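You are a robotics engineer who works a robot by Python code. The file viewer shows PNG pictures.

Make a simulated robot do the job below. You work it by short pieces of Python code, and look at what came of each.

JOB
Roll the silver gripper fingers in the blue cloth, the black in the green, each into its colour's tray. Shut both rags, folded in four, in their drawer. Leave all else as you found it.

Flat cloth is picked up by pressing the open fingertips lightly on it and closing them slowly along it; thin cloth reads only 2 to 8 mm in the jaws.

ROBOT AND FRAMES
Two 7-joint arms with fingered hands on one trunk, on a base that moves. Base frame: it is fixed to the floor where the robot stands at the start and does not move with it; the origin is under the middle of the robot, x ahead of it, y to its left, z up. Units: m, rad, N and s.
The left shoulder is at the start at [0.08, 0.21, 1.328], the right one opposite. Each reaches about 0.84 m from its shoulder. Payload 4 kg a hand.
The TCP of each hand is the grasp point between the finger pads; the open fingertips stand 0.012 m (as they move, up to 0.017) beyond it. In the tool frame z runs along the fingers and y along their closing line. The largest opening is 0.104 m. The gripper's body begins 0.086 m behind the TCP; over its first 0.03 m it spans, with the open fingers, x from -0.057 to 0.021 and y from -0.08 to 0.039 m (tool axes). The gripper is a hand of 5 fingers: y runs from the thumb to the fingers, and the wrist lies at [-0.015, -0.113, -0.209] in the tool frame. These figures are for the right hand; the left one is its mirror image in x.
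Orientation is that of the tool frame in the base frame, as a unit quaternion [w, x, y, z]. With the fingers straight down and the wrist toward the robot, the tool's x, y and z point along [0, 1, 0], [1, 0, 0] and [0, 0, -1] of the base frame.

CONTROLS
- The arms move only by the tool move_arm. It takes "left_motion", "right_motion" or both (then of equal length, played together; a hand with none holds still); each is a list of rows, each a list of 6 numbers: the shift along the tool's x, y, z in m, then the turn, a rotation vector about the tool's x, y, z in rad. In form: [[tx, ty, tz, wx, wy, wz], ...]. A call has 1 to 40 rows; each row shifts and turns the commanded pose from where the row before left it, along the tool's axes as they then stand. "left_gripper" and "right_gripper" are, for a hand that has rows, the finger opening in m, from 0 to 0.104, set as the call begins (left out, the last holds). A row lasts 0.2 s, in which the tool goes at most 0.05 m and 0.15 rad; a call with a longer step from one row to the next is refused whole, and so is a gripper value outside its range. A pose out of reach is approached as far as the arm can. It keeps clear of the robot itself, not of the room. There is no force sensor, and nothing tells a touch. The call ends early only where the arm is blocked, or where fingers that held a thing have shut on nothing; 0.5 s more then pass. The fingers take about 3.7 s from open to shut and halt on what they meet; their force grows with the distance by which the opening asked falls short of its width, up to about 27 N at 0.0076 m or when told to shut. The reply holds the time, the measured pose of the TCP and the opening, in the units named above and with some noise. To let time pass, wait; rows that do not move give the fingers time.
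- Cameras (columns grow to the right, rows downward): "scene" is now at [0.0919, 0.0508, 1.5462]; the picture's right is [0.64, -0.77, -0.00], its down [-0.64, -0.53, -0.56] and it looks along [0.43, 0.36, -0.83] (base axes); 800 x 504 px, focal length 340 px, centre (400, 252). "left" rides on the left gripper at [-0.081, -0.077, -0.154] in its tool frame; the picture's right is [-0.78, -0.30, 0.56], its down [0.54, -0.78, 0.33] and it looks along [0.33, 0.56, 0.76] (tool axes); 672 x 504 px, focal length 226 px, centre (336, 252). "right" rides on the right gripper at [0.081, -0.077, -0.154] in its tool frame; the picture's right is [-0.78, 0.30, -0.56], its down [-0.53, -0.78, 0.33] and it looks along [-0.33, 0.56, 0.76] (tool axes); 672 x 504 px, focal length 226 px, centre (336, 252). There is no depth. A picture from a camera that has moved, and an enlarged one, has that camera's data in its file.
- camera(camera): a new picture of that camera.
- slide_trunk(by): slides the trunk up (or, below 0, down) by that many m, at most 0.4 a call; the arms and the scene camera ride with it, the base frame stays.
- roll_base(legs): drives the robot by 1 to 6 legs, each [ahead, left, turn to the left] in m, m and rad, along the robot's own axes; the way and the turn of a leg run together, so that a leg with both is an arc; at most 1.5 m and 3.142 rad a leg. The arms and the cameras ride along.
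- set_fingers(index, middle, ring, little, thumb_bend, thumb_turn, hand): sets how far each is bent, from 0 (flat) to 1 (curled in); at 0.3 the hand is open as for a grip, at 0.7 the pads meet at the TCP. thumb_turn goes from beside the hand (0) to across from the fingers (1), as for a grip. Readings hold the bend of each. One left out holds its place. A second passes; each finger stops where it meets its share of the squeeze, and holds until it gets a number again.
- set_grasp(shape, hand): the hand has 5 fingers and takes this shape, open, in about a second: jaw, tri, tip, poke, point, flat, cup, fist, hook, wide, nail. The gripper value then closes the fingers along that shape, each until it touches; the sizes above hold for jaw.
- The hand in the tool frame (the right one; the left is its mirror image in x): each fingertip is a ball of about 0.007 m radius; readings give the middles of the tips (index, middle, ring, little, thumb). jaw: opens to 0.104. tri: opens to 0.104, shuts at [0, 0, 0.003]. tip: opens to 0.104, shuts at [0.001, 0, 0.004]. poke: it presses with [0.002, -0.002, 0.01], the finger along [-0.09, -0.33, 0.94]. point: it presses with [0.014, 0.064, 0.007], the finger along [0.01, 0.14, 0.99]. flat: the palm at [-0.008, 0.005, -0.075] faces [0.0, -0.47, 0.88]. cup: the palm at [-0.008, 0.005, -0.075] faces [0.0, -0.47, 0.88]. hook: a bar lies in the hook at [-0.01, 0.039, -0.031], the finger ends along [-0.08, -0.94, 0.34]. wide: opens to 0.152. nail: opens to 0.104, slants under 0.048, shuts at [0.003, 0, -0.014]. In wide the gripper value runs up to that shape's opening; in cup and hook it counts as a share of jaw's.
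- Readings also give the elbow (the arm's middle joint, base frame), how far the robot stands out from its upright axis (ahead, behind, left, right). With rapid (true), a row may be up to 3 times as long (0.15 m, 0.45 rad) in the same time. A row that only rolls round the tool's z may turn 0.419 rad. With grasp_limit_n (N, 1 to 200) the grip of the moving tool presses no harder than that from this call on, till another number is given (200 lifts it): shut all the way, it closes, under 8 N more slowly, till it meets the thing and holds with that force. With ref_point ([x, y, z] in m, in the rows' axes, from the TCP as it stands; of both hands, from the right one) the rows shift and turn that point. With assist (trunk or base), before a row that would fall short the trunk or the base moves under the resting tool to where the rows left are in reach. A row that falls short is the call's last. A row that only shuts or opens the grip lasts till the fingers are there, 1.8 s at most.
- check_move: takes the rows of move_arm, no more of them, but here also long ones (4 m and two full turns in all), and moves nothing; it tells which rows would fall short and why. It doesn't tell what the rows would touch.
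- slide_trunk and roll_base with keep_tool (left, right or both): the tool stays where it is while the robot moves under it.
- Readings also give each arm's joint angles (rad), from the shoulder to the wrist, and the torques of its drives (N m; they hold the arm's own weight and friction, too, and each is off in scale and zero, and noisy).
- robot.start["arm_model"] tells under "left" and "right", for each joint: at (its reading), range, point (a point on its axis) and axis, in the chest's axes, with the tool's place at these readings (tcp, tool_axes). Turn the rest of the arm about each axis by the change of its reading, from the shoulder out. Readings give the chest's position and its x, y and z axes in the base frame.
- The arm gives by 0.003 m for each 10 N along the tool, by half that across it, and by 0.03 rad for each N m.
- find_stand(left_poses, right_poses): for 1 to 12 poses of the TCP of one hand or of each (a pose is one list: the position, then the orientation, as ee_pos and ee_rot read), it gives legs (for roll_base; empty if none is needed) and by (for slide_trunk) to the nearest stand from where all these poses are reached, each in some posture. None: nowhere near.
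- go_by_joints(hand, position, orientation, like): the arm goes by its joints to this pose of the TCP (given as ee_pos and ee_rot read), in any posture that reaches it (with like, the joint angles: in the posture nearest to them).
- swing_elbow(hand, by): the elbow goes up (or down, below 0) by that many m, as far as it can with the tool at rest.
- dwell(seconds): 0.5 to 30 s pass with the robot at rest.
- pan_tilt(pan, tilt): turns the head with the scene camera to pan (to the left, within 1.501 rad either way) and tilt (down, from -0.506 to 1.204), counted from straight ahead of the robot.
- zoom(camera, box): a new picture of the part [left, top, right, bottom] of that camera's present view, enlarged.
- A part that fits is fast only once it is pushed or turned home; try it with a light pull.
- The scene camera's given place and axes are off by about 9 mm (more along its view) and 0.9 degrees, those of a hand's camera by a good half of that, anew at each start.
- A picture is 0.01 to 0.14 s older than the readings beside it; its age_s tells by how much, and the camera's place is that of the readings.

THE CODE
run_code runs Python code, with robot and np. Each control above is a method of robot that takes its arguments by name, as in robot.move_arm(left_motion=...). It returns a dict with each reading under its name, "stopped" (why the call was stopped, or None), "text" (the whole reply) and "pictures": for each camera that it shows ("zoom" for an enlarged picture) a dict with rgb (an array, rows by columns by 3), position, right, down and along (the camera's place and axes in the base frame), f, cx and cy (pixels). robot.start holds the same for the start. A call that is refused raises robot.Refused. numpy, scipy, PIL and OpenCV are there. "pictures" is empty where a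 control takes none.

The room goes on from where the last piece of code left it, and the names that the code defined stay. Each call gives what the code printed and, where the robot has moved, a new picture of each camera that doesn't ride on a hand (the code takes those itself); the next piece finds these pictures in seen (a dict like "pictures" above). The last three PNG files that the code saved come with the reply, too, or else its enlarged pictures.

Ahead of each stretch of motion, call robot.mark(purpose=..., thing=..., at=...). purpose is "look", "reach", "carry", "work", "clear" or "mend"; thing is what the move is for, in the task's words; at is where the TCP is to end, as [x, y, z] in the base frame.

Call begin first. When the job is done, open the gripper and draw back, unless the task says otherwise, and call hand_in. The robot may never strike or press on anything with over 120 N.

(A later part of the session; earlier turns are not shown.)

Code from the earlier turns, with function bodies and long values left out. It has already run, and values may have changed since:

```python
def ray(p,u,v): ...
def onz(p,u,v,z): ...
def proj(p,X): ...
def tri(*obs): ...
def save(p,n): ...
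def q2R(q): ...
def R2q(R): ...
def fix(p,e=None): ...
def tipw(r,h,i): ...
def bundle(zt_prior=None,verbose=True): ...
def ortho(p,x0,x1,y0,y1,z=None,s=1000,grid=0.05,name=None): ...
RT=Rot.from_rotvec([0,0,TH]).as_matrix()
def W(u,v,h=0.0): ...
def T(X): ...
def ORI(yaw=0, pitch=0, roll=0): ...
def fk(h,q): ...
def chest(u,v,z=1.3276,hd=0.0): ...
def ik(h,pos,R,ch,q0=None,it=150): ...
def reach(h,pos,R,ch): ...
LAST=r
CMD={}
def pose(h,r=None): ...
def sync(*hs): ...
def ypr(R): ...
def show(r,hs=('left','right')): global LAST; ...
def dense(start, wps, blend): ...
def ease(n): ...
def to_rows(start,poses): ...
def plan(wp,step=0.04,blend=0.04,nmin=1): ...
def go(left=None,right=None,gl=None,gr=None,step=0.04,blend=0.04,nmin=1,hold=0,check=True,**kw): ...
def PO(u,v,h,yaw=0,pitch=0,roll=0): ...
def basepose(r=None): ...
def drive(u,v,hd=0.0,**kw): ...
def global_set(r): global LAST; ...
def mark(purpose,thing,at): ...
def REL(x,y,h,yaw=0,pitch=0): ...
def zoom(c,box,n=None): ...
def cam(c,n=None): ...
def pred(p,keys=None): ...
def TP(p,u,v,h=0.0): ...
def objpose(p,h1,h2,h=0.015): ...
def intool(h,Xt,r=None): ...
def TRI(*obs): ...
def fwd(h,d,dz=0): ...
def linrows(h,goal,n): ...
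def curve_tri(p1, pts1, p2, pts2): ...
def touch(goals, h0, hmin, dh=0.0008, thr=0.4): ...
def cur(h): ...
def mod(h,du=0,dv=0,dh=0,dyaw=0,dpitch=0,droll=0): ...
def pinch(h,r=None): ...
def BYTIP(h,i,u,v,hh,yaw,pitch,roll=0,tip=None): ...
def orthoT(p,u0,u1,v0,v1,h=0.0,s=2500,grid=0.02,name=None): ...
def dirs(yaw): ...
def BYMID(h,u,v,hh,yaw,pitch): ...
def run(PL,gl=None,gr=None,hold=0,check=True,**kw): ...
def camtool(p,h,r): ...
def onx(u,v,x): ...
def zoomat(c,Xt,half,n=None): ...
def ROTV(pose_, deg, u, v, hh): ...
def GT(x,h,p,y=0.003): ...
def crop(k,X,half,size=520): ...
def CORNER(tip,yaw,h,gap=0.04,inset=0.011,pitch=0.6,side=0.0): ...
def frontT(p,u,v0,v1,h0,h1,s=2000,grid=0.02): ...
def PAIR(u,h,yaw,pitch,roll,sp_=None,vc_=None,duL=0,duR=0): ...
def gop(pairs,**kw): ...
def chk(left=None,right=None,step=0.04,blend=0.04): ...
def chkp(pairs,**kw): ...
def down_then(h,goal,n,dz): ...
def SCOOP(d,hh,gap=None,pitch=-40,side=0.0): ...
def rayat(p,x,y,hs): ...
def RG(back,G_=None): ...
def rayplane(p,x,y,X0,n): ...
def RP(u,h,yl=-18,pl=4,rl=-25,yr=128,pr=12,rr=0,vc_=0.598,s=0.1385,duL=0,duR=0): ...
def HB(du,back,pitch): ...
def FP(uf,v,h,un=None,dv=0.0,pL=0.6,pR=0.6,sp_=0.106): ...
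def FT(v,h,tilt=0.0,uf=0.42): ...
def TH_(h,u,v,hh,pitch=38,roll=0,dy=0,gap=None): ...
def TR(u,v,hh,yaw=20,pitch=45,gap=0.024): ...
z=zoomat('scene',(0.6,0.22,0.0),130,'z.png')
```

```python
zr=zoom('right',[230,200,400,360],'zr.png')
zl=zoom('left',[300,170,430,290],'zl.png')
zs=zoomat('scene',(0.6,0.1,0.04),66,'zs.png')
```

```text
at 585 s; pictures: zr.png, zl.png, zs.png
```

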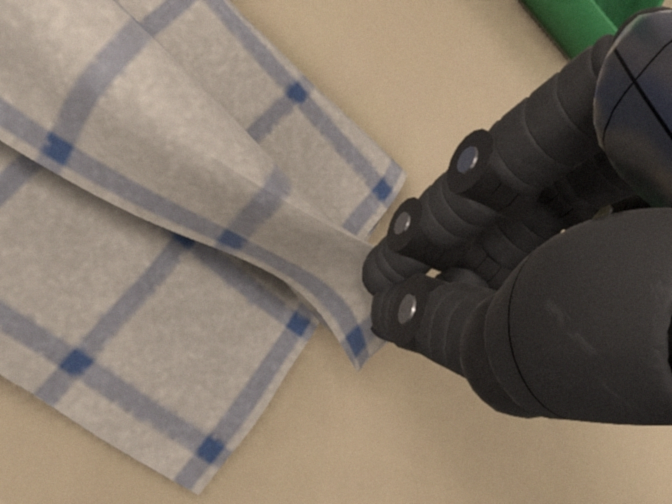

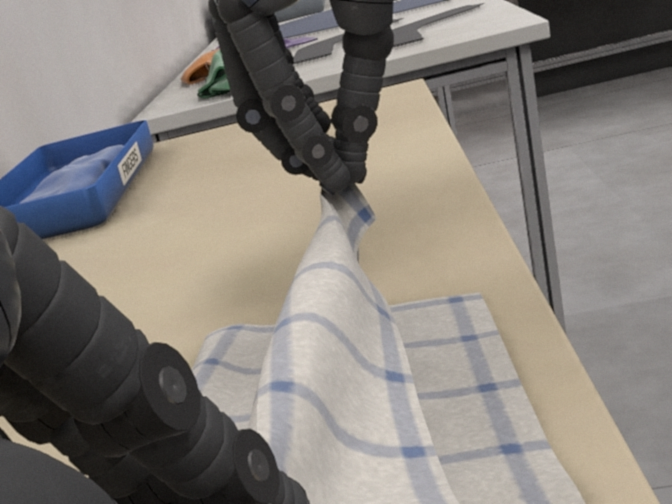

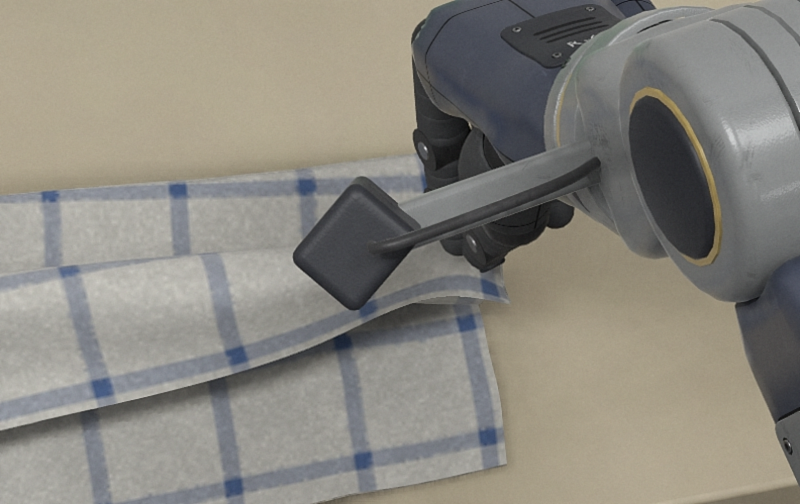

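```python
go(left=[PO(0.635,0.3635,0.087,-90,38,-24),PO(0.662,0.363,0.096,-90,38,-24)],right=[PO(0.628,0.0785,0.108,8,0),PO(0.672,0.0795,0.132,8,0)],step=0.015,blend=0.01)
print(pinch('left'),pinch('right'))
z=zoomat('scene',(0.6,0.22,0.02),130,'z.png')
pl=cam('left','l.png'); pr=cam('right','r.png')
```

```text
CHECK: left hand would fall short: row 9 (row 9: joint 4 at its end (1 is at the shoulder); short by 0.004 m and 0.0 rad; the last pose is in reach with the trunk moved by -0.15 m; with assist the robot looks for a place from which the rows are in reach)
left fingertips at the last pose, as now bent (base frame): [[0.605, 0.437, 0.952], [0.623, 0.437, 0.945], [0.638, 0.445, 0.94], [0.655, 0.454, 0.943], [0.61, 0.445, 0.943]]
right fingertips at the last pose, as now bent (base frame): [[0.659, 0.169, 0.983], [0.664, 0.15, 0.982], [0.664, 0.134, 0.987], [0.669, 0.121, 0.999], [0.654, 0.161, 0.984]]
Traceback (most recent call last):
  File "code235", line 1, in <module>
    go(left=[PO(0.635,0.3635,0.087,-90,38,-24),PO(0.662,0.363,0.096,-90,38,-24)],right=[PO(0.628,0.0785,0.108,8,0),PO(0.672,0.0795,0.132,8,0)],step=0.015,blend=0.01)
    ~~^^^^^^^^^^^^^^^^^^^^^^^^^^^^^^^^^^^^^^^^^^^^^^^^^^^^^^^^^^^^^^^^^^^^^^^^^^^^^^^^^^^^^^^^^^^^^^^^^^^^^^^^^^^^^^^^^^^^^^^^^^^^^^^^^^^^^^^^^^^^^^^^^^^^^^^^^^^^^^^
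  File "code10", line 67, in go
    return run(plan(wp,step,blend,nmin),gl,gr,hold,check,**kw)
  File "code74", line 8, in run
    print('CHECK:',c['text'][:900]); raise RuntimeError('rows fall short')
                                     ^^^^^^^^^^^^^^^^^^^^^^^^^^^^^^^^^^^^^
RuntimeError: rows fall short
at 585 s; pictures: scene
```

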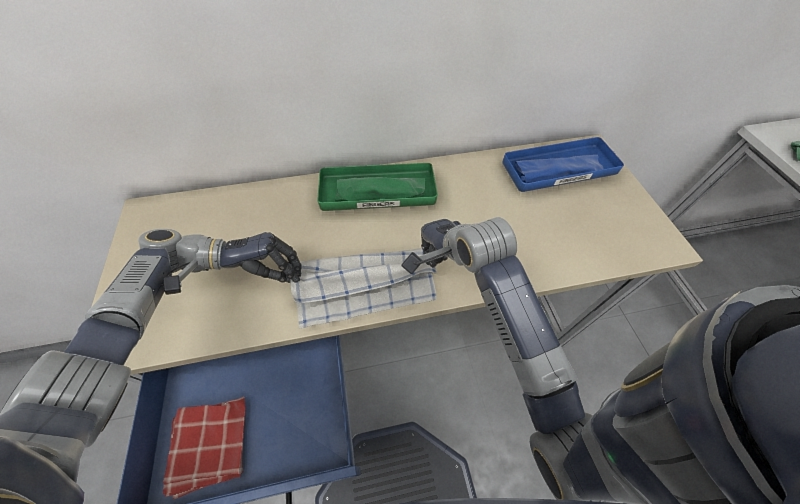

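```python
L=[PO(0.630,0.3635,0.085,-88,38,-24),PO(0.652,0.363,0.094,-85,38,-24)];R=[PO(0.628,0.0785,0.108,8,0),PO(0.672,0.080,0.132,8,0)]
c=chk(L,R,step=0.015,blend=0.01);print(c)
if c[0]:
    go(left=L,right=R,step=0.015,blend=0.01)
    print(pinch('left'),pinch('right'))
    z=zoomat('scene',(0.6,0.22,0.02),130,'z.png')
    pl=cam('left','l.png'); pr=cam('right','r.png')
```

```text
(True, 9, '')
t587.6 left [0.6527 0.3641 0.0946] [-85.2  38.1 -23.9] err mm [0.7 1.1 0.6] deg 0.2 gap 0.0 tq [0.36, 12.64, 1.91, 4.11, 1.14, -0.49, 0.03]
t587.6 right [0.6713 0.0806 0.1322] [ 8.  -0.2  0. ] err mm [-0.7  0.6  0.2] deg 0.2 gap 0.0 tq [0.17, 9.57, 2.9, 5.25, -0.3, 0.82, -0.12]
[0.0119 0.015 ] [0.0106 0.0145]
at 588 s; pictures: scene, z.png, l.png, r.png
```

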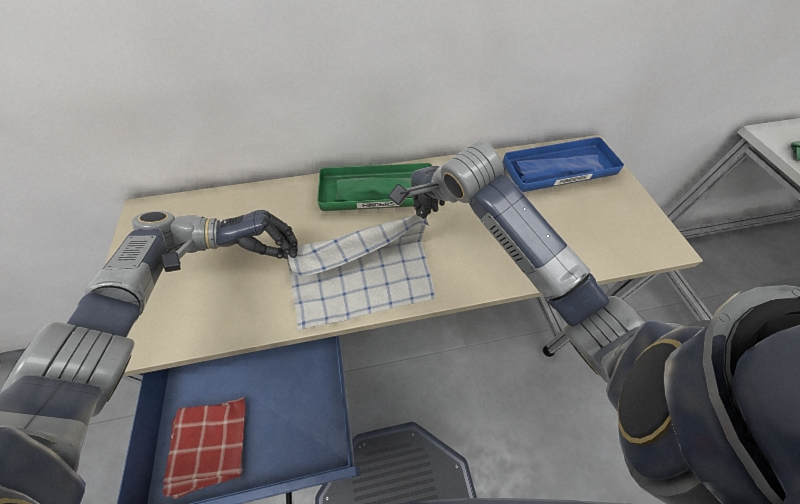

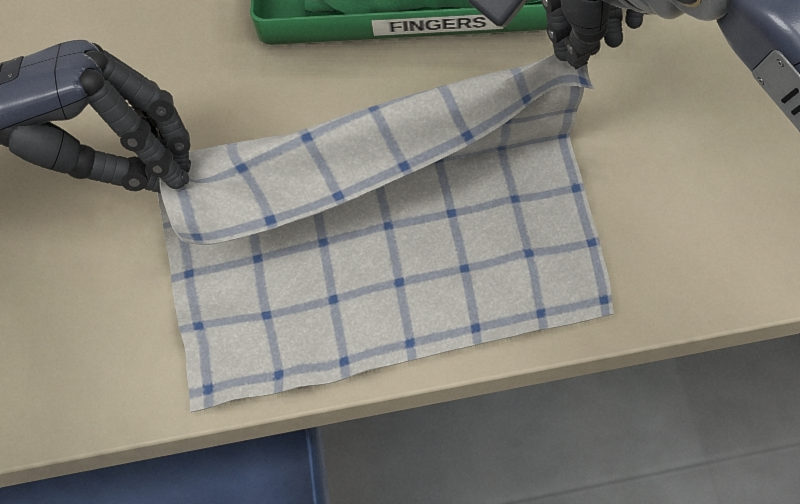

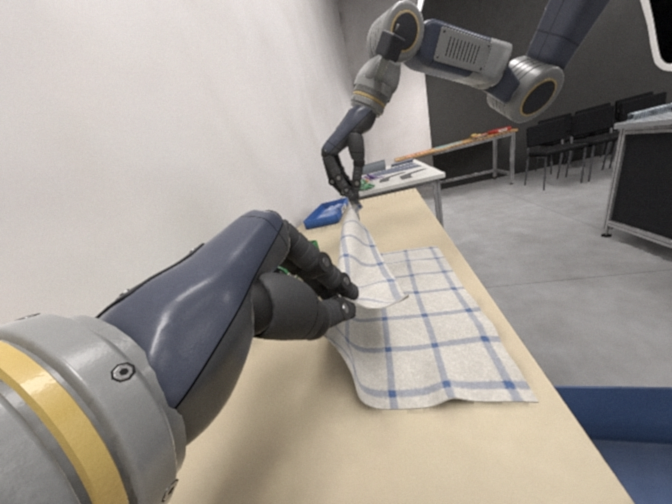

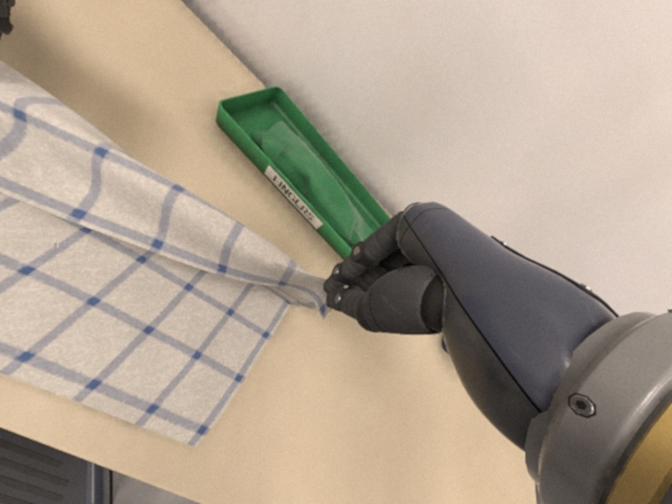

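```python
L=[PO(0.628,0.3635,0.083,-88,38,-24),PO(0.608,0.364,0.069,-90,38,-25),PO(0.592,0.364,0.054,-90,38,-26),PO(0.581,0.364,0.040,-90,38,-26)]
R=[PO(0.640,0.079,0.108,8,0),PO(0.610,0.078,0.082,8,0),PO(0.585,0.078,0.060,8,0),PO(0.565,0.0785,0.042,8,0)]
go(left=L,right=R,step=0.016,blend=0.008)
print(pinch('left'),pinch('right'))
z=zoomat('scene',(0.6,0.22,0.0),130,'z.png')
orthoT(z,0.48,0.74,0.02,0.42,h=0.004,name='o.png')
pl=cam('left','l.png'); pr=cam('right','r.png')
```

```text
t590.6 left [0.5811 0.3649 0.0402] [-90.1  37.9 -25.8] err mm [0.1 0.9 0.2] deg 0.2 gap 0.0 tq [-0.06, 11.67, 1.98, 3.88, 1.1, -0.64, 0.03]
t590.6 right [0.5647 0.0794 0.0427] [ 8.  -0.2  0. ] err mm [-0.3  0.9  0.7] deg 0.2 gap 0.0 tq [-0.74, -0.35, -1.01, 6.41, 0.1, 0.87, -0.09]
[0.0119 0.015 ] [0.0106 0.0145]
at 591 s; pictures: scene, o.png, l.png, r.png
```

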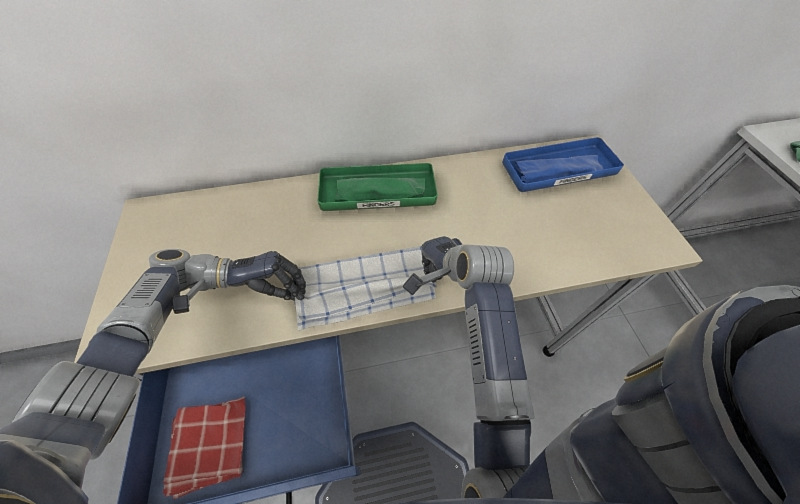

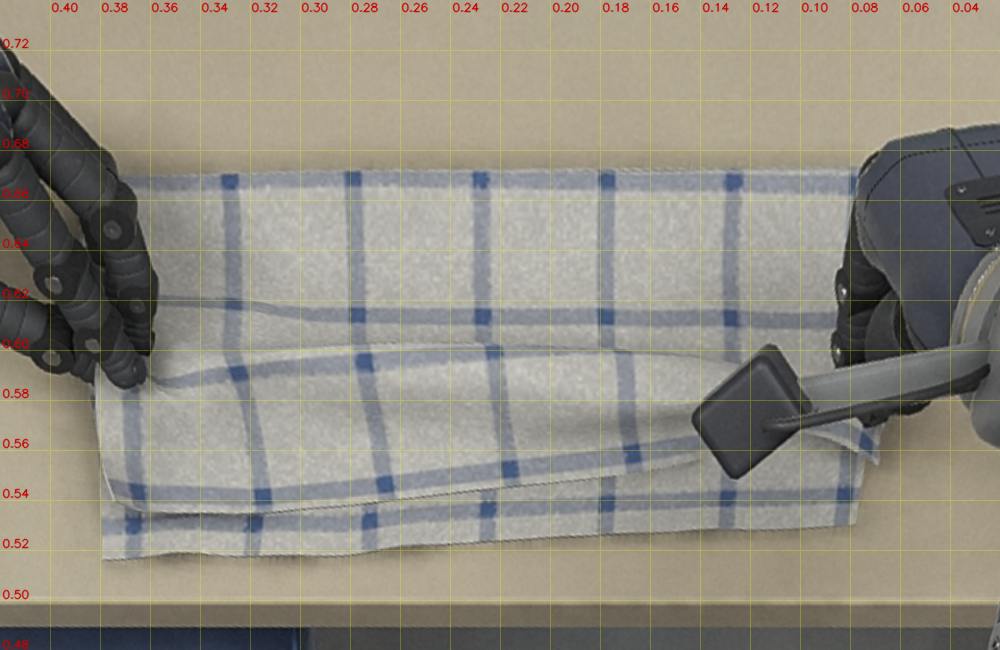

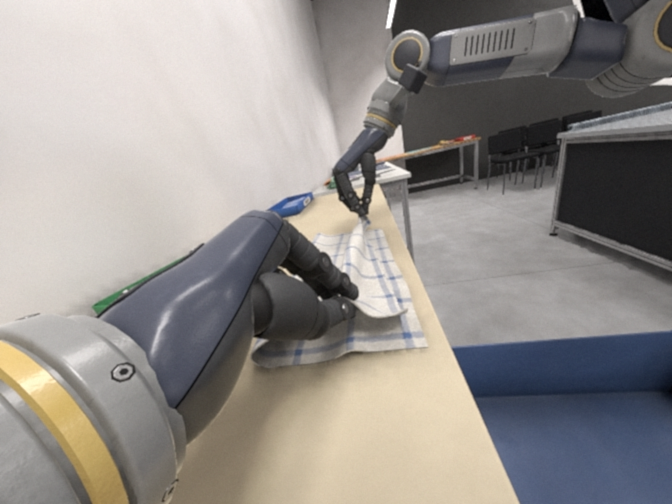

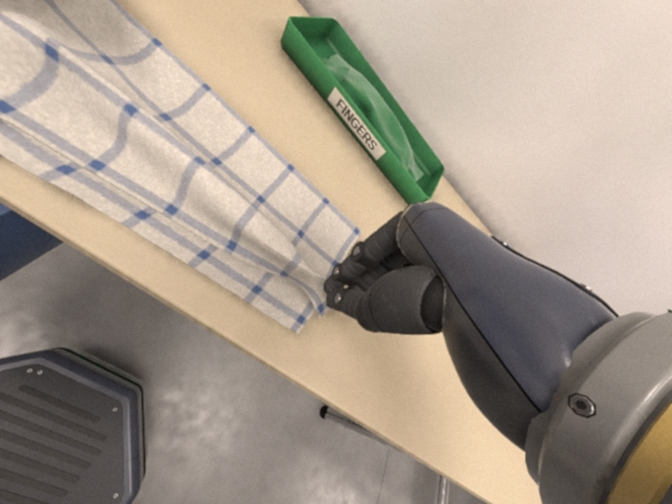

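```python
L=[PO(0.574,0.3645,0.036,-90,38,-26),PO(0.571,0.3645,0.028,-90,38,-20)]
R=[PO(0.551,0.0785,0.038,8,0),PO(0.543,0.079,0.027,8,0)]
go(left=L,right=R,step=0.007,blend=0.004)
print(pinch('left'),pinch('right'))
z=zoomat('scene',(0.6,0.22,0.0),130,'z.png')
orthoT(z,0.48,0.74,0.02,0.42,h=0.004,name='o.png')
pl=cam('left','l.png'); pr=cam('right','r.png')
```

```text
t593.1 left [0.5715 0.3652 0.0287] [-90.1  37.9 -19.9] err mm [0.5 0.7 0.7] deg 0.2 gap 0.0 tq [-0.34, 10.72, 2.24, 3.84, 1.17, -0.6, 0.0]
t593.1 right [0.5425 0.0802 0.0278] [ 8.  -0.2  0. ] err mm [-0.5  1.2  0.8] deg 0.2 gap 0.0 tq [-0.3, -0.41, -1.66, 6.08, 0.29, 0.72, -0.06]
[0.0119 0.015 ] [0.0106 0.0145]
at 593 s; pictures: scene, o.png, l.png, r.png
```

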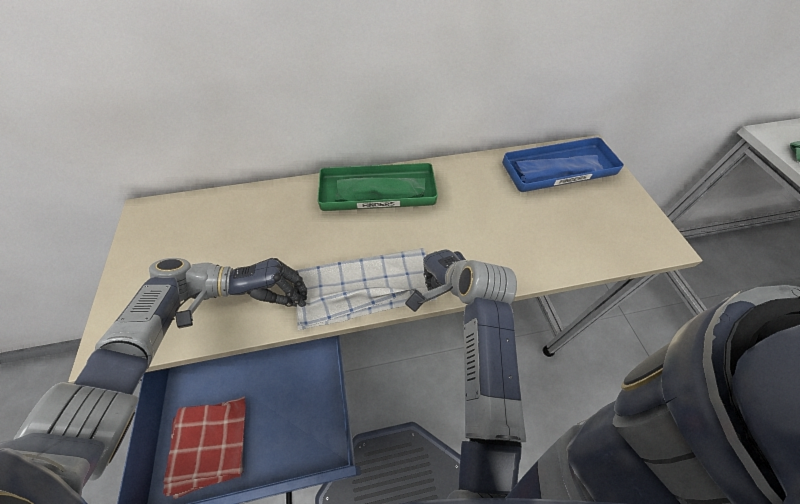

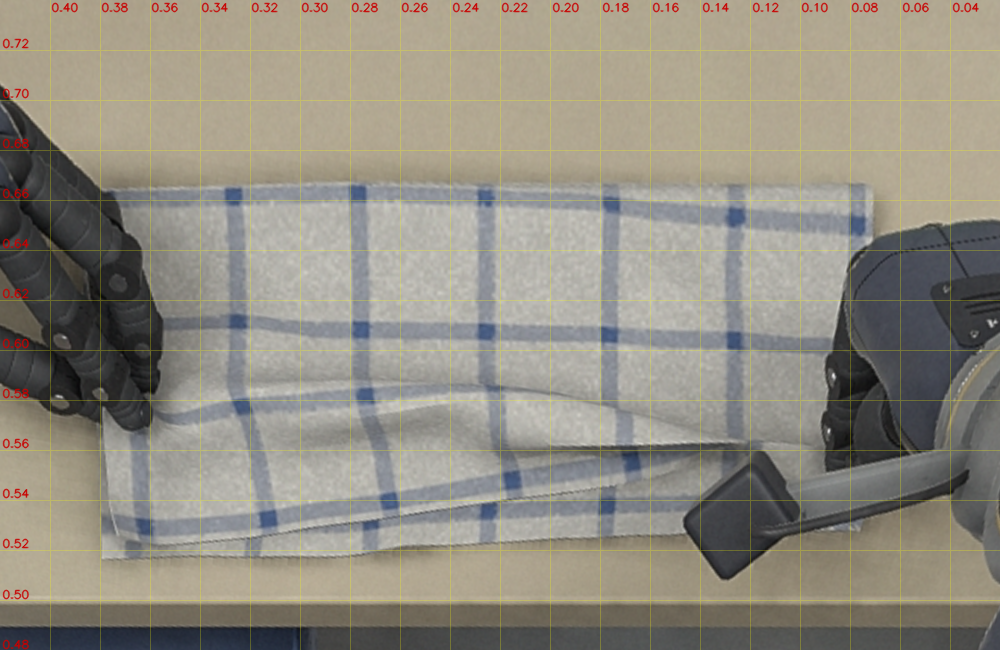

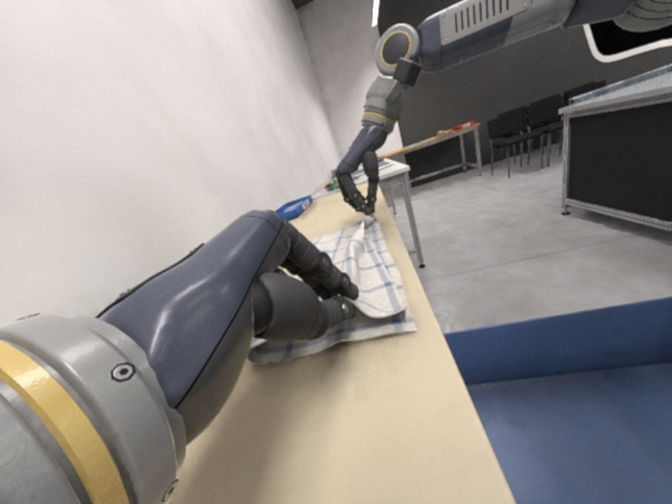

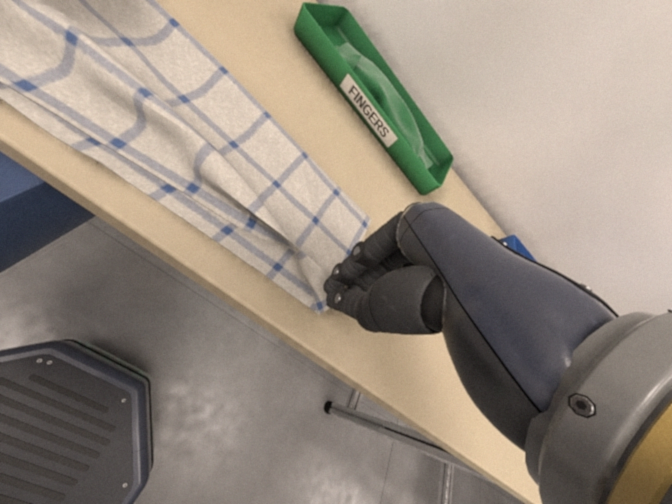

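```python
mark('mend','white rag',W(0.585,0.364,0.046))
L=[PO(0.597,0.364,0.058,-90,38,-26),PO(0.625,0.3635,0.080,-88,38,-26),PO(0.650,0.363,0.092,-85,38,-26)]
R=[PO(0.595,0.079,0.062,8,-8),PO(0.645,0.079,0.104,8,-16),PO(0.688,0.082,0.133,8,-22)]
c=chk(L,R,step=0.022,blend=0.01);print(c)
if c[0]:
    go(left=L,right=R,step=0.022,blend=0.01)
    L=[PO(0.628,0.3635,0.080,-88,38,-26),PO(0.610,0.364,0.066,-90,38,-27),PO(0.597,0.364,0.054,-90,38,-28)]
    R=[PO(0.660,0.0805,0.108,8,-25),PO(0.630,0.079,0.080,8,-28),PO(0.606,0.078,0.058,8,-30)]
    go(left=L,right=R,step=0.018,blend=0.008)
    print(pinch('left'),pinch('right'))
    z=zoomat('scene',(0.6,0.22,0.0),130,'z.png')
    orthoT(z,0.48,0.74,0.02,0.42,h=0.004,name='o.png')
    pl=zoom('left',[230,150,500,380],'l.png'); pr=cam('right','r.png')
```

```text
(True, 10, '')
t596.1 left [0.6504 0.3631 0.0926] [-85.3  38.4 -25.8] err mm [0.4 0.1 0.6] deg 0.4 gap 0.0 tq [-0.38, 13.27, 2.17, 3.33, 1.17, -0.6, -0.03]
t596.1 right [0.6875 0.0828 0.1337] [  8.  -22.    0.1] err mm [-0.5  0.8  0.7] deg 0.1 gap 0.0 tq [-0.28, 13.68, 3.11, 4.18, -0.19, 0.44, -0.11]
t598.3 left [0.598  0.3642 0.0546] [-89.7  37.8 -27.8] err mm [1.  0.2 0.6] deg 0.3 gap 0.0 tq [-0.29, 12.35, 1.85, 3.43, 1.2, -0.7, -0.02]
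t598.3 right [0.606  0.0786 0.058 ] [  7.9 -29.8   0. ] err mm [-0.   0.6 -0. ] deg 0.2 gap 0.0 tq [-0.76, 10.92, 2.46, 4.64, -0.12, 0.19, -0.03]
[0.0119 0.015 ] [0.0106 0.0139]
at 599 s; pictures: scene, o.png, l.png, r.png
```

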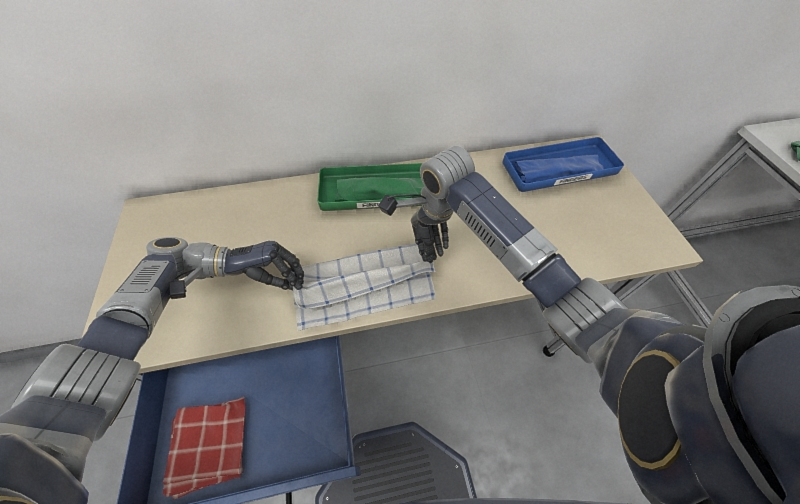

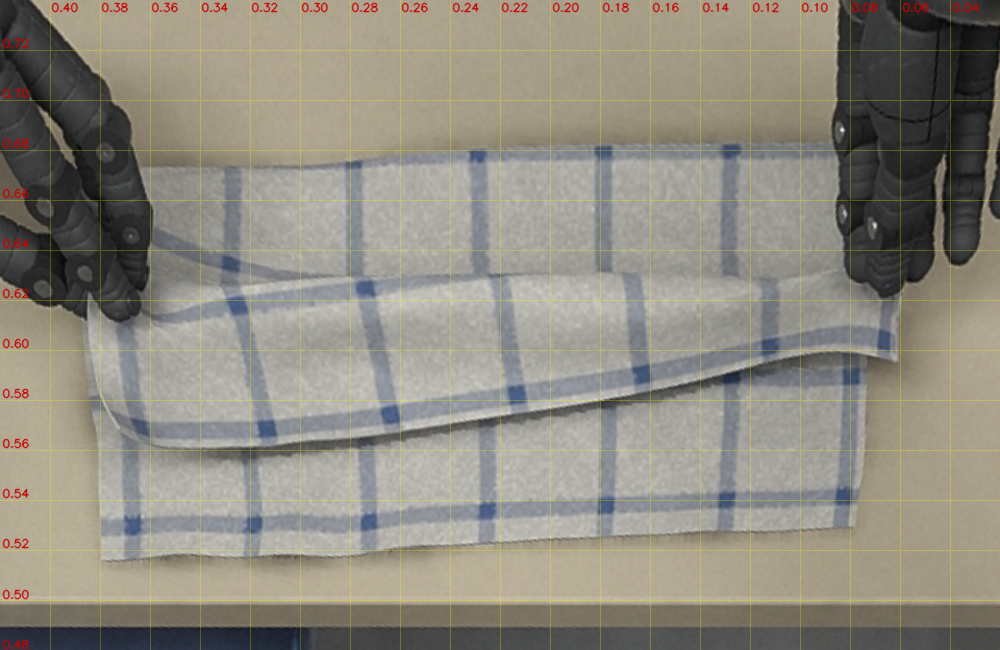

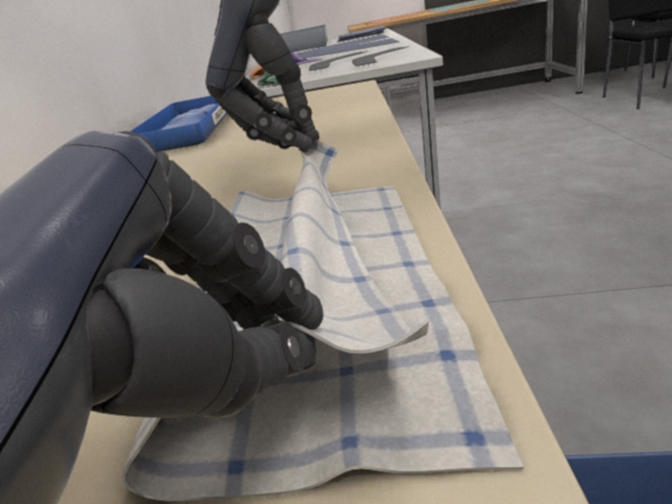

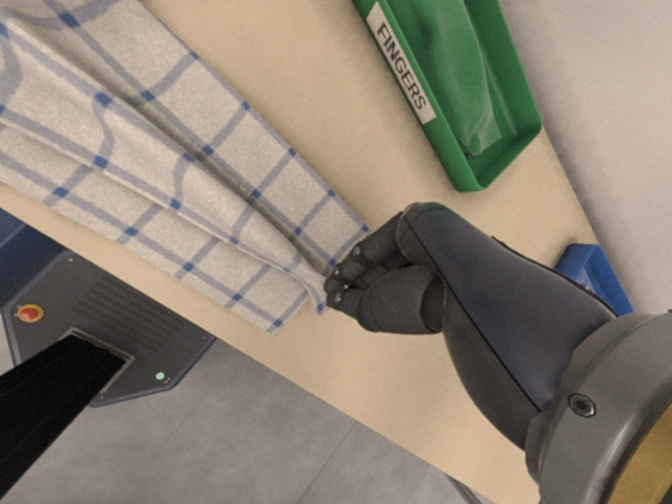

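```python
mark('work','white rag',W(0.576,0.364,0.024))
L=[PO(0.593,0.3645,0.040,-90,38,-28),PO(0.586,0.3645,0.030,-90,38,-24),PO(0.575,0.364,0.025,-90,38,-18)]
R=[PO(0.596,0.078,0.036,8,-30),PO(0.582,0.078,0.021,8,-28),PO(0.556,0.079,0.018,8,-22)]
go(left=L,right=R,step=0.011,blend=0.005)
print(pinch('left'),pinch('right'))
z=zoomat('scene',(0.6,0.22,0.0),130,'z.png')
orthoT(z,0.48,0.74,0.02,0.42,h=0.004,name='o.png')
pl=zoom('left',[230,150,500,380],'l.png'); pr=cam('right','r.png')
```

```text
t600.6 left [0.5758 0.3647 0.0258] [-90.1  38.1 -17.9] err mm [0.8 0.7 0.8] deg 0.2 gap 0.0 tq [0.15, 10.2, 2.18, 4.13, 1.06, -0.58, -0.03]
t600.6 right [0.5561 0.0798 0.0185] [  7.8 -22.3  -0.2] err mm [0.1 0.8 0.5] deg 0.4 gap 0.0 tq [-0.08, 6.72, 1.48, 5.6, -0.22, 0.39, -0.11]
[0.0119 0.015 ] [0.0106 0.0139]
at 601 s; pictures: scene, o.png, l.png, r.png
```

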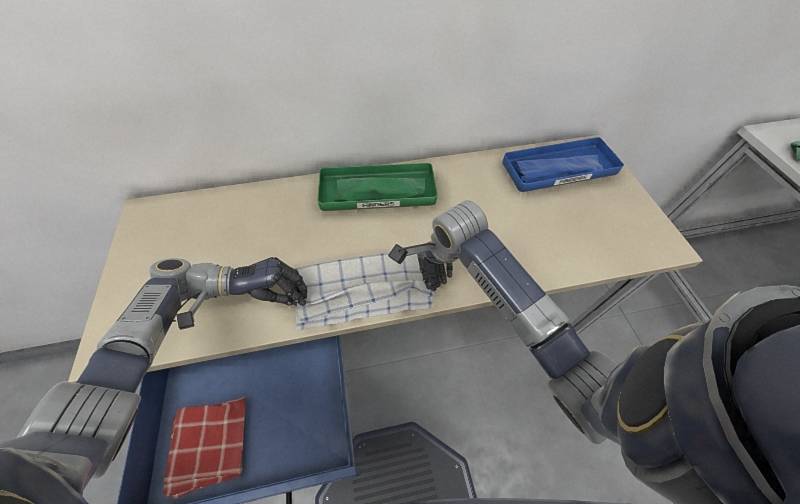

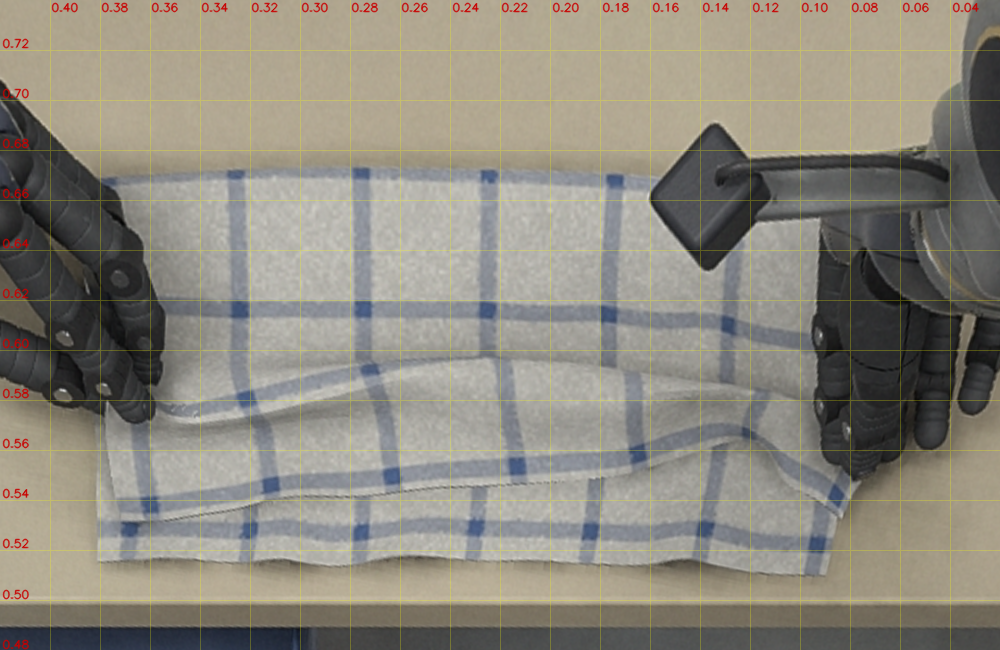

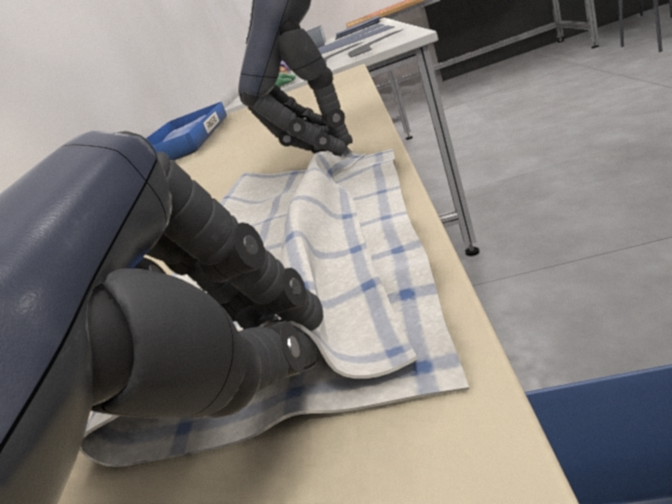

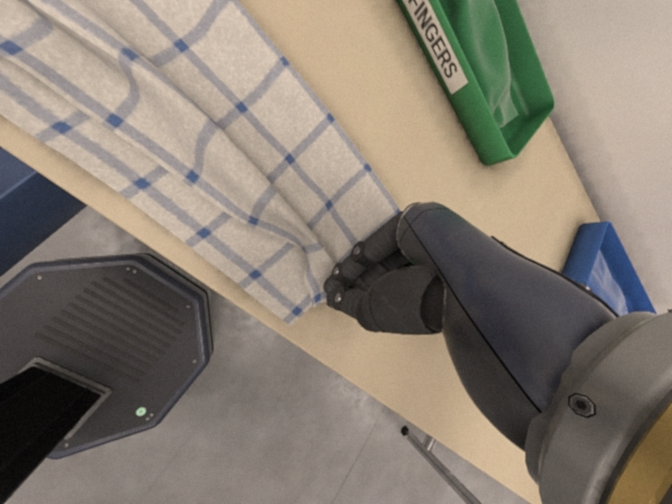

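```python
L=[PO(0.568,0.3655,0.027,-90,38,-18),PO(0.565,0.3655,0.022,-90,38,-12)]
R=[PO(0.548,0.083,0.028,8,-14),PO(0.538,0.087,0.023,8,-8)]
go(left=L,right=R,step=0.008,blend=0.004)
mark('clear','white rag',W(0.565,0.40,0.03))
run({'left':[CMD['left']],'right':[CMD['right']]},gl=0.022,gr=0.018,hold=3)
print(pinch('left'),pinch('right'))
z=zoomat('scene',(0.6,0.22,0.0),130,'z.png')
orthoT(z,0.48,0.74,0.02,0.42,h=0.004,name='o.png')
pl=zoom('left',[230,150,500,380],'l.png'); pr=cam('right','r.png')
```

```text
t603.3 left [0.5646 0.3659 0.0225] [-89.9  38.1 -12. ] err mm [-0.4  0.4  0.5] deg 0.1 gap 0.0 tq [-0.05, 9.42, 1.99, 4.27, 1.15, -0.56, 0.02]
t603.3 right [0.5375 0.0877 0.0229] [ 7.9 -8.3 -0.1] err mm [-0.5  0.7 -0.1] deg 0.4 gap 0.0 tq [-0.77, 0.54, -0.73, 6.22, 0.01, 0.7, -0.09]
t605.0 left [0.5646 0.3659 0.0226] [-89.9  38.1 -12. ] err mm [-0.4  0.4  0.6] deg 0.1 gap 0.0241 tq [-0.19, 9.58, 2.14, 4.17, 1.17, -0.57, 0.0]
t605.0 right [0.5375 0.0874 0.0236] [ 7.9 -8.2  0.2] err mm [-0.5  0.4  0.6] deg 0.3 gap 0.0168 tq [-0.42, 0.53, -0.99, 6.13, 0.15, 0.66, -0.06]
[0.0389 0.0405] [0.0335 0.0343]
at 605 s; pictures: scene, o.png, l.png, r.png
```

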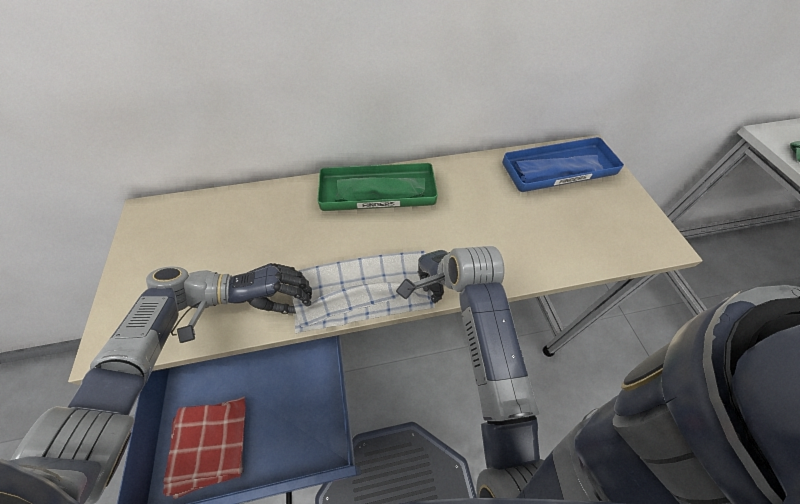

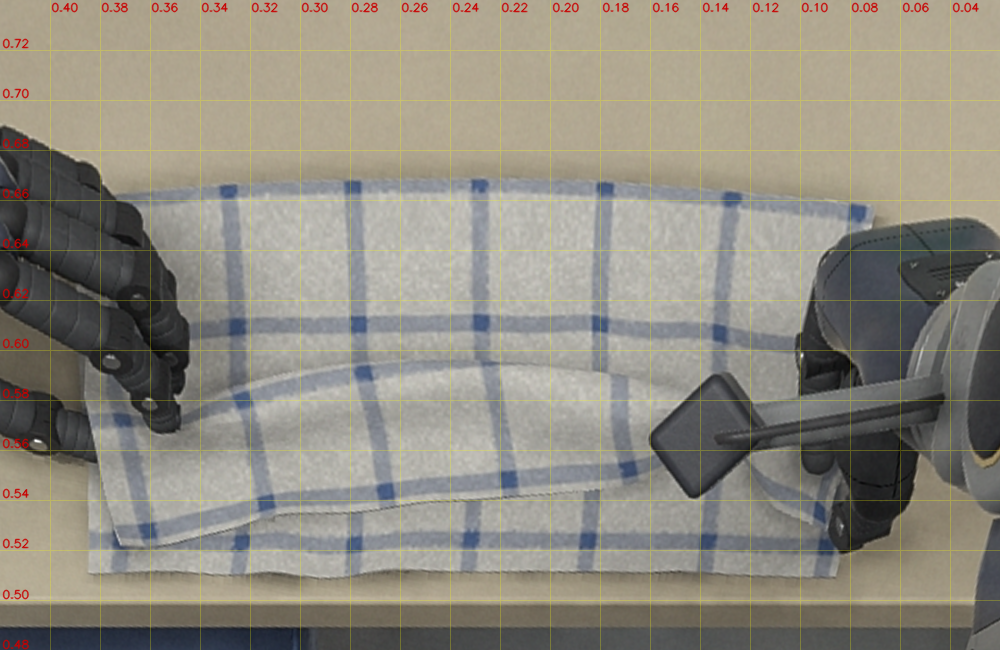

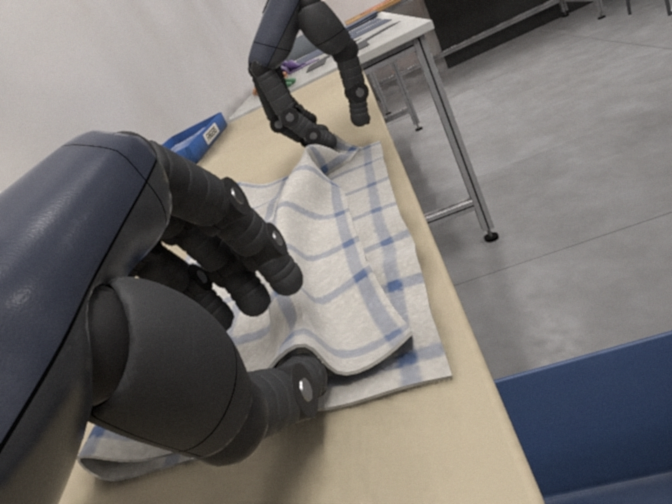

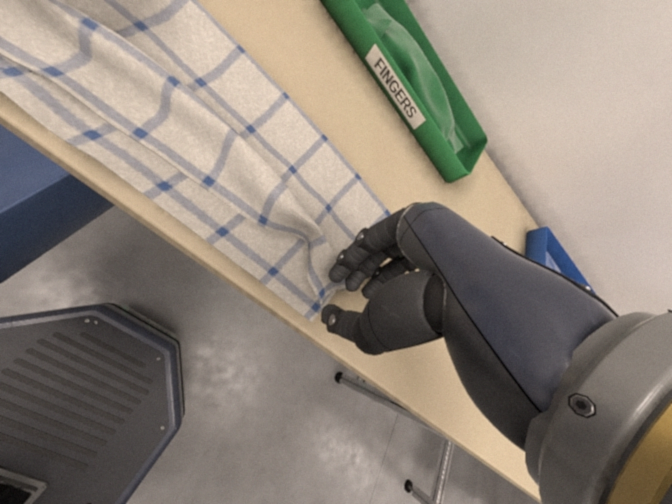

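```python
def FW(uf,v,h,tilt=0.0,sp=0.106,dv=0.0): return PO(uf-sp,v+dv,h,-90,0.6+tilt),PO(uf,v,h,90,0.6-tilt)
L0=[mod('left',dv=0.026,dh=0.002),PO(0.565,0.395,0.07,-90,25,-8)]
R0=[mod('right',dh=0.03),PO(0.57,0.11,0.08,35,0)]
seq=[FW(0.642,0.217,0.07),FW(0.642,0.217,0.006),FW(0.642,0.217,0.19),FW(0.53,0.29,0.17),FW(0.42,0.365,0.08),FW(0.42,0.365,-0.01),FW(0.42,0.42,-0.06,10),FW(0.42,0.50,-0.146,15)]
def longchk(L,R):
    a={}
    for h,w in (('left',L),('right',R)):
        a[h+'_motion']=to_rows(CMD[h],w)
    return robot.check_move(**a)['text'].split('fingertips')[0][:700]
print(longchk(L0+[s[0] for s in seq],R0+[s[1] for s in seq]))
seq2=[(PO(T(s[1][0])[0],*T(s[1][0])[1:],-90,0.6),PO(T(s[0][0])[0],*T(s[0][0])[1:],90,0.6)) for s in seq]
print(longchk(L0+[s[0] for s in seq2],R0+[s[1] for s in seq2]))
print(ORI(-90,0,15).T@RT, ORI(-90,0,-22).T@RT)
print(LAST['left_elbow'] if 'left_elbow' in LAST else [k for k in LAST])
```

```text
right hand would fall short: row 10 (row 10: joint 4 at its end (1 is at the shoulder); short by 0.011 m and 0.017 rad; the last pose is in reach with the trunk moved by -0.1 m; with assist the robot looks for a place from which the rows are in reach)
left 
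every row is in reach
left 
[[ 0.9659  0.      0.2588]
 [ 0.     -1.      0.    ]
 [ 0.2588  0.     -0.9659]] [[ 0.9272  0.     -0.3746]
 [ 0.     -1.      0.    ]
 [-0.3746 -0.     -0.9272]]
[0.247, 0.618, 1.085]
at 605 s; pictures: scene
```

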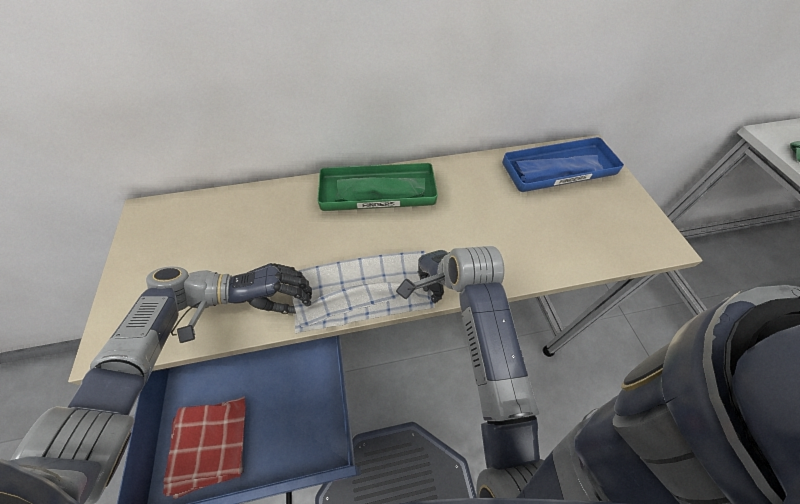

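```python
def FW(uf,v,h,tilt=0.0,sp=0.106,dv=0.0): return PO(uf,v,h,-90,0.6+tilt),PO(uf-sp,v+dv,h,90,0.6-tilt)
print(ORI(90,0,-15).T@RT)
for ti in (0,10,20):
    seq=[FW(0.644,0.217,0.07),FW(0.644,0.217,0.004),FW(0.644,0.217,0.19),FW(0.53,0.29,0.17),FW(0.42,0.365,0.08),FW(0.42,0.365,-0.01),FW(0.42,0.42,-0.06,ti),FW(0.42,0.51,-0.146,ti),FW(0.42,0.52,-0.05,ti)]
    print(ti,longchk(L0+[s[0] for s in seq],R0+[s[1] for s in seq]))
print(T(LAST['chest position']),T(LAST['left_elbow']),T(LAST['right_elbow']))
```

```text
[[-0.9659  0.     -0.2588]
 [ 0.      1.      0.    ]
 [ 0.2588 -0.     -0.9659]]
0 every row is in reach
left 
10 every row is in reach
left 
20 every row is in reach
left 
[0.126  0.2423 0.4744] [0.3204 0.5833 0.2306] [0.1634 0.0837 0.1806]
at 605 s; pictures: scene
```

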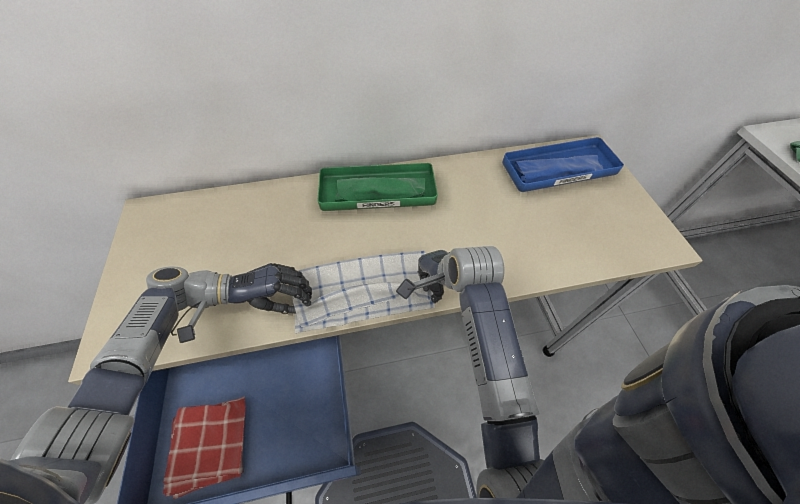

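```python
mark('clear','white rag',W(0.565,0.392,0.024))
go(left=[mod('left',dv=0.014,dh=0.0005),mod('left',dv=0.030,dh=0.004)],right=[mod('right',dh=0.028)],step=0.014,blend=0.005)
mark('reach','white rag',W(0.644,0.217,0.035))
L=[PO(0.575,0.395,0.065,-90,28,-8),PO(0.625,0.30,0.075,-90,8,0),PO(0.644,0.217,0.04,-90,0.6)]
R=[PO(0.535,0.09,0.075,35,0,0),PO(0.54,0.12,0.075,75,0,-8),PO(0.552,0.17,0.06,90,0.6,-15)]
go(left=L,right=R,gl=0.048,gr=0.048,step=0.035,blend=0.03)
z=zoomat('scene',(0.6,0.22,0.0),130,'z.png')
pl=cam('left','l.png'); pr=cam('right','r.png')
```

```text
t606.2 left [0.5651 0.3959 0.0269] [-89.9  38.1 -12. ] err mm [0.1 0.4 0.9] deg 0.1 gap 0.0241 tq [-0.55, 10.35, 2.06, 3.79, 1.15, -0.59, 0.04]
t606.2 right [0.5372 0.0882 0.0514] [ 7.9 -8.2  0.2] err mm [-0.8  1.2  0.4] deg 0.3 gap 0.0168 tq [-0.11, 1.41, -0.66, 5.75, 0.16, 0.64, -0.06]
t610.4 left [0.6445 0.2177 0.0418] [-90.2   0.7   0.1] err mm [0.5 0.7 1.8] deg 0.3 gap 0.0479 tq [0.11, 12.23, 3.72, 3.68, 0.74, 0.29, -0.03]
t610.4 right [0.5517 0.1701 0.0603] [ 90.    0.5 -15.1] err mm [-0.3  0.1  0.3] deg 0.2 gap 0.0451 tq [-0.28, 4.57, 1.41, 5.79, 0.73, 0.5, -0.04]
at 610 s; pictures: scene, z.png, l.png, r.png
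```

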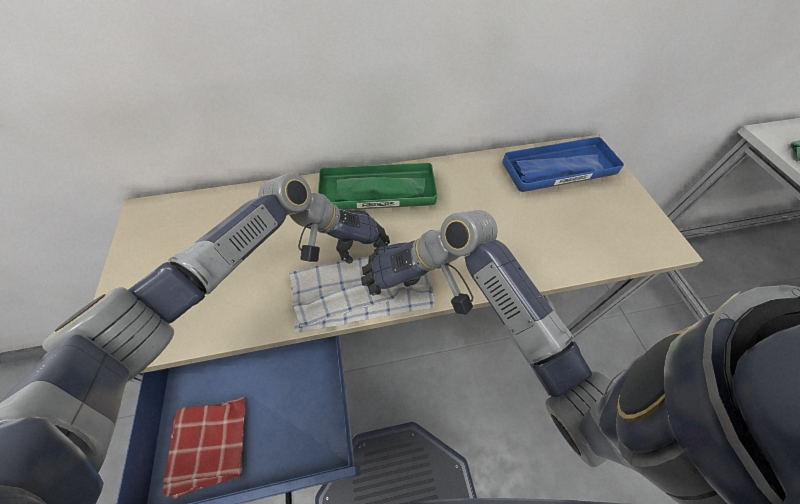

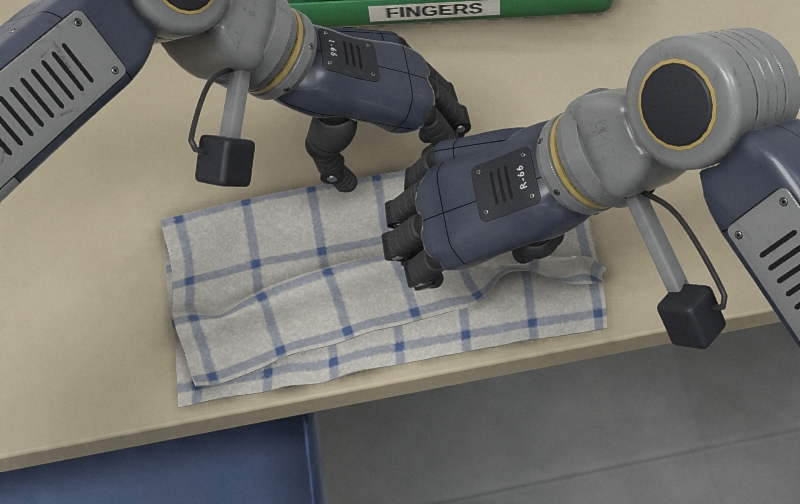

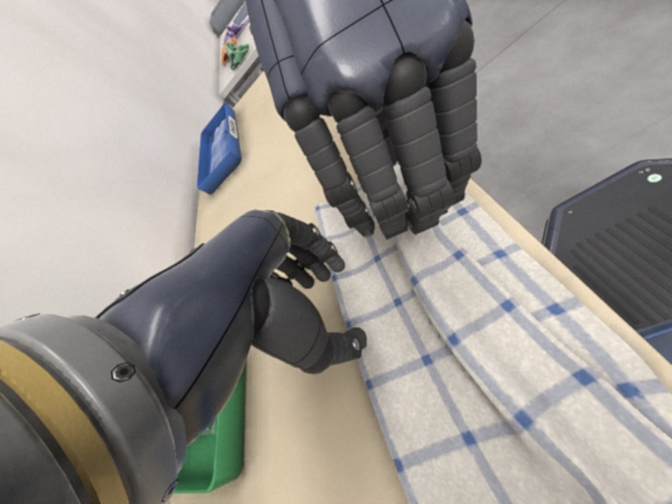

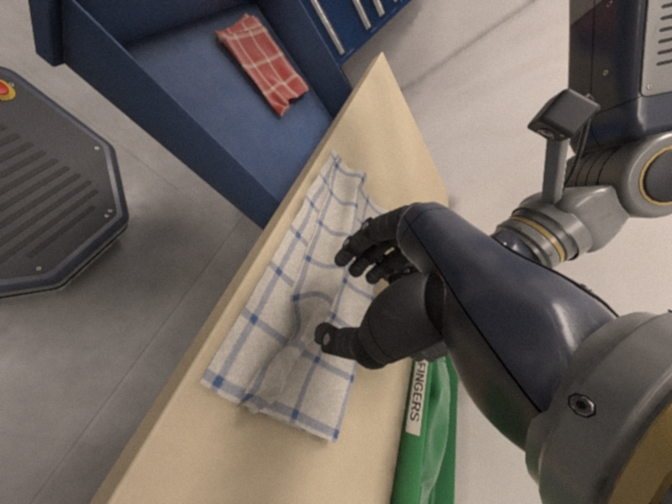

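```python
orthoT(z,0.48,0.74,0.02,0.42,h=0.004,name='o.png')
zr=zoom('right',[170,200,430,460],'zr.png')
print([np.round(tipw(LAST,'left',i),4) for i in range(5)])
print([np.round(tipw(LAST,'right',i),4) for i in range(5)])
```

```text
[array([0.6108, 0.2625, 0.8933]), array([0.6274, 0.2648, 0.8926]), array([0.645 , 0.2664, 0.8954]), array([0.6599, 0.2663, 0.9088]), array([0.6105, 0.3269, 0.893 ])]
[array([0.5183, 0.266 , 0.9102]), array([0.5346, 0.268 , 0.914 ]), array([0.5491, 0.2694, 0.9219]), array([0.5609, 0.2732, 0.9376]), array([0.5321, 0.2041, 0.9114])]
at 610 s; pictures: o.png, zr.png
```

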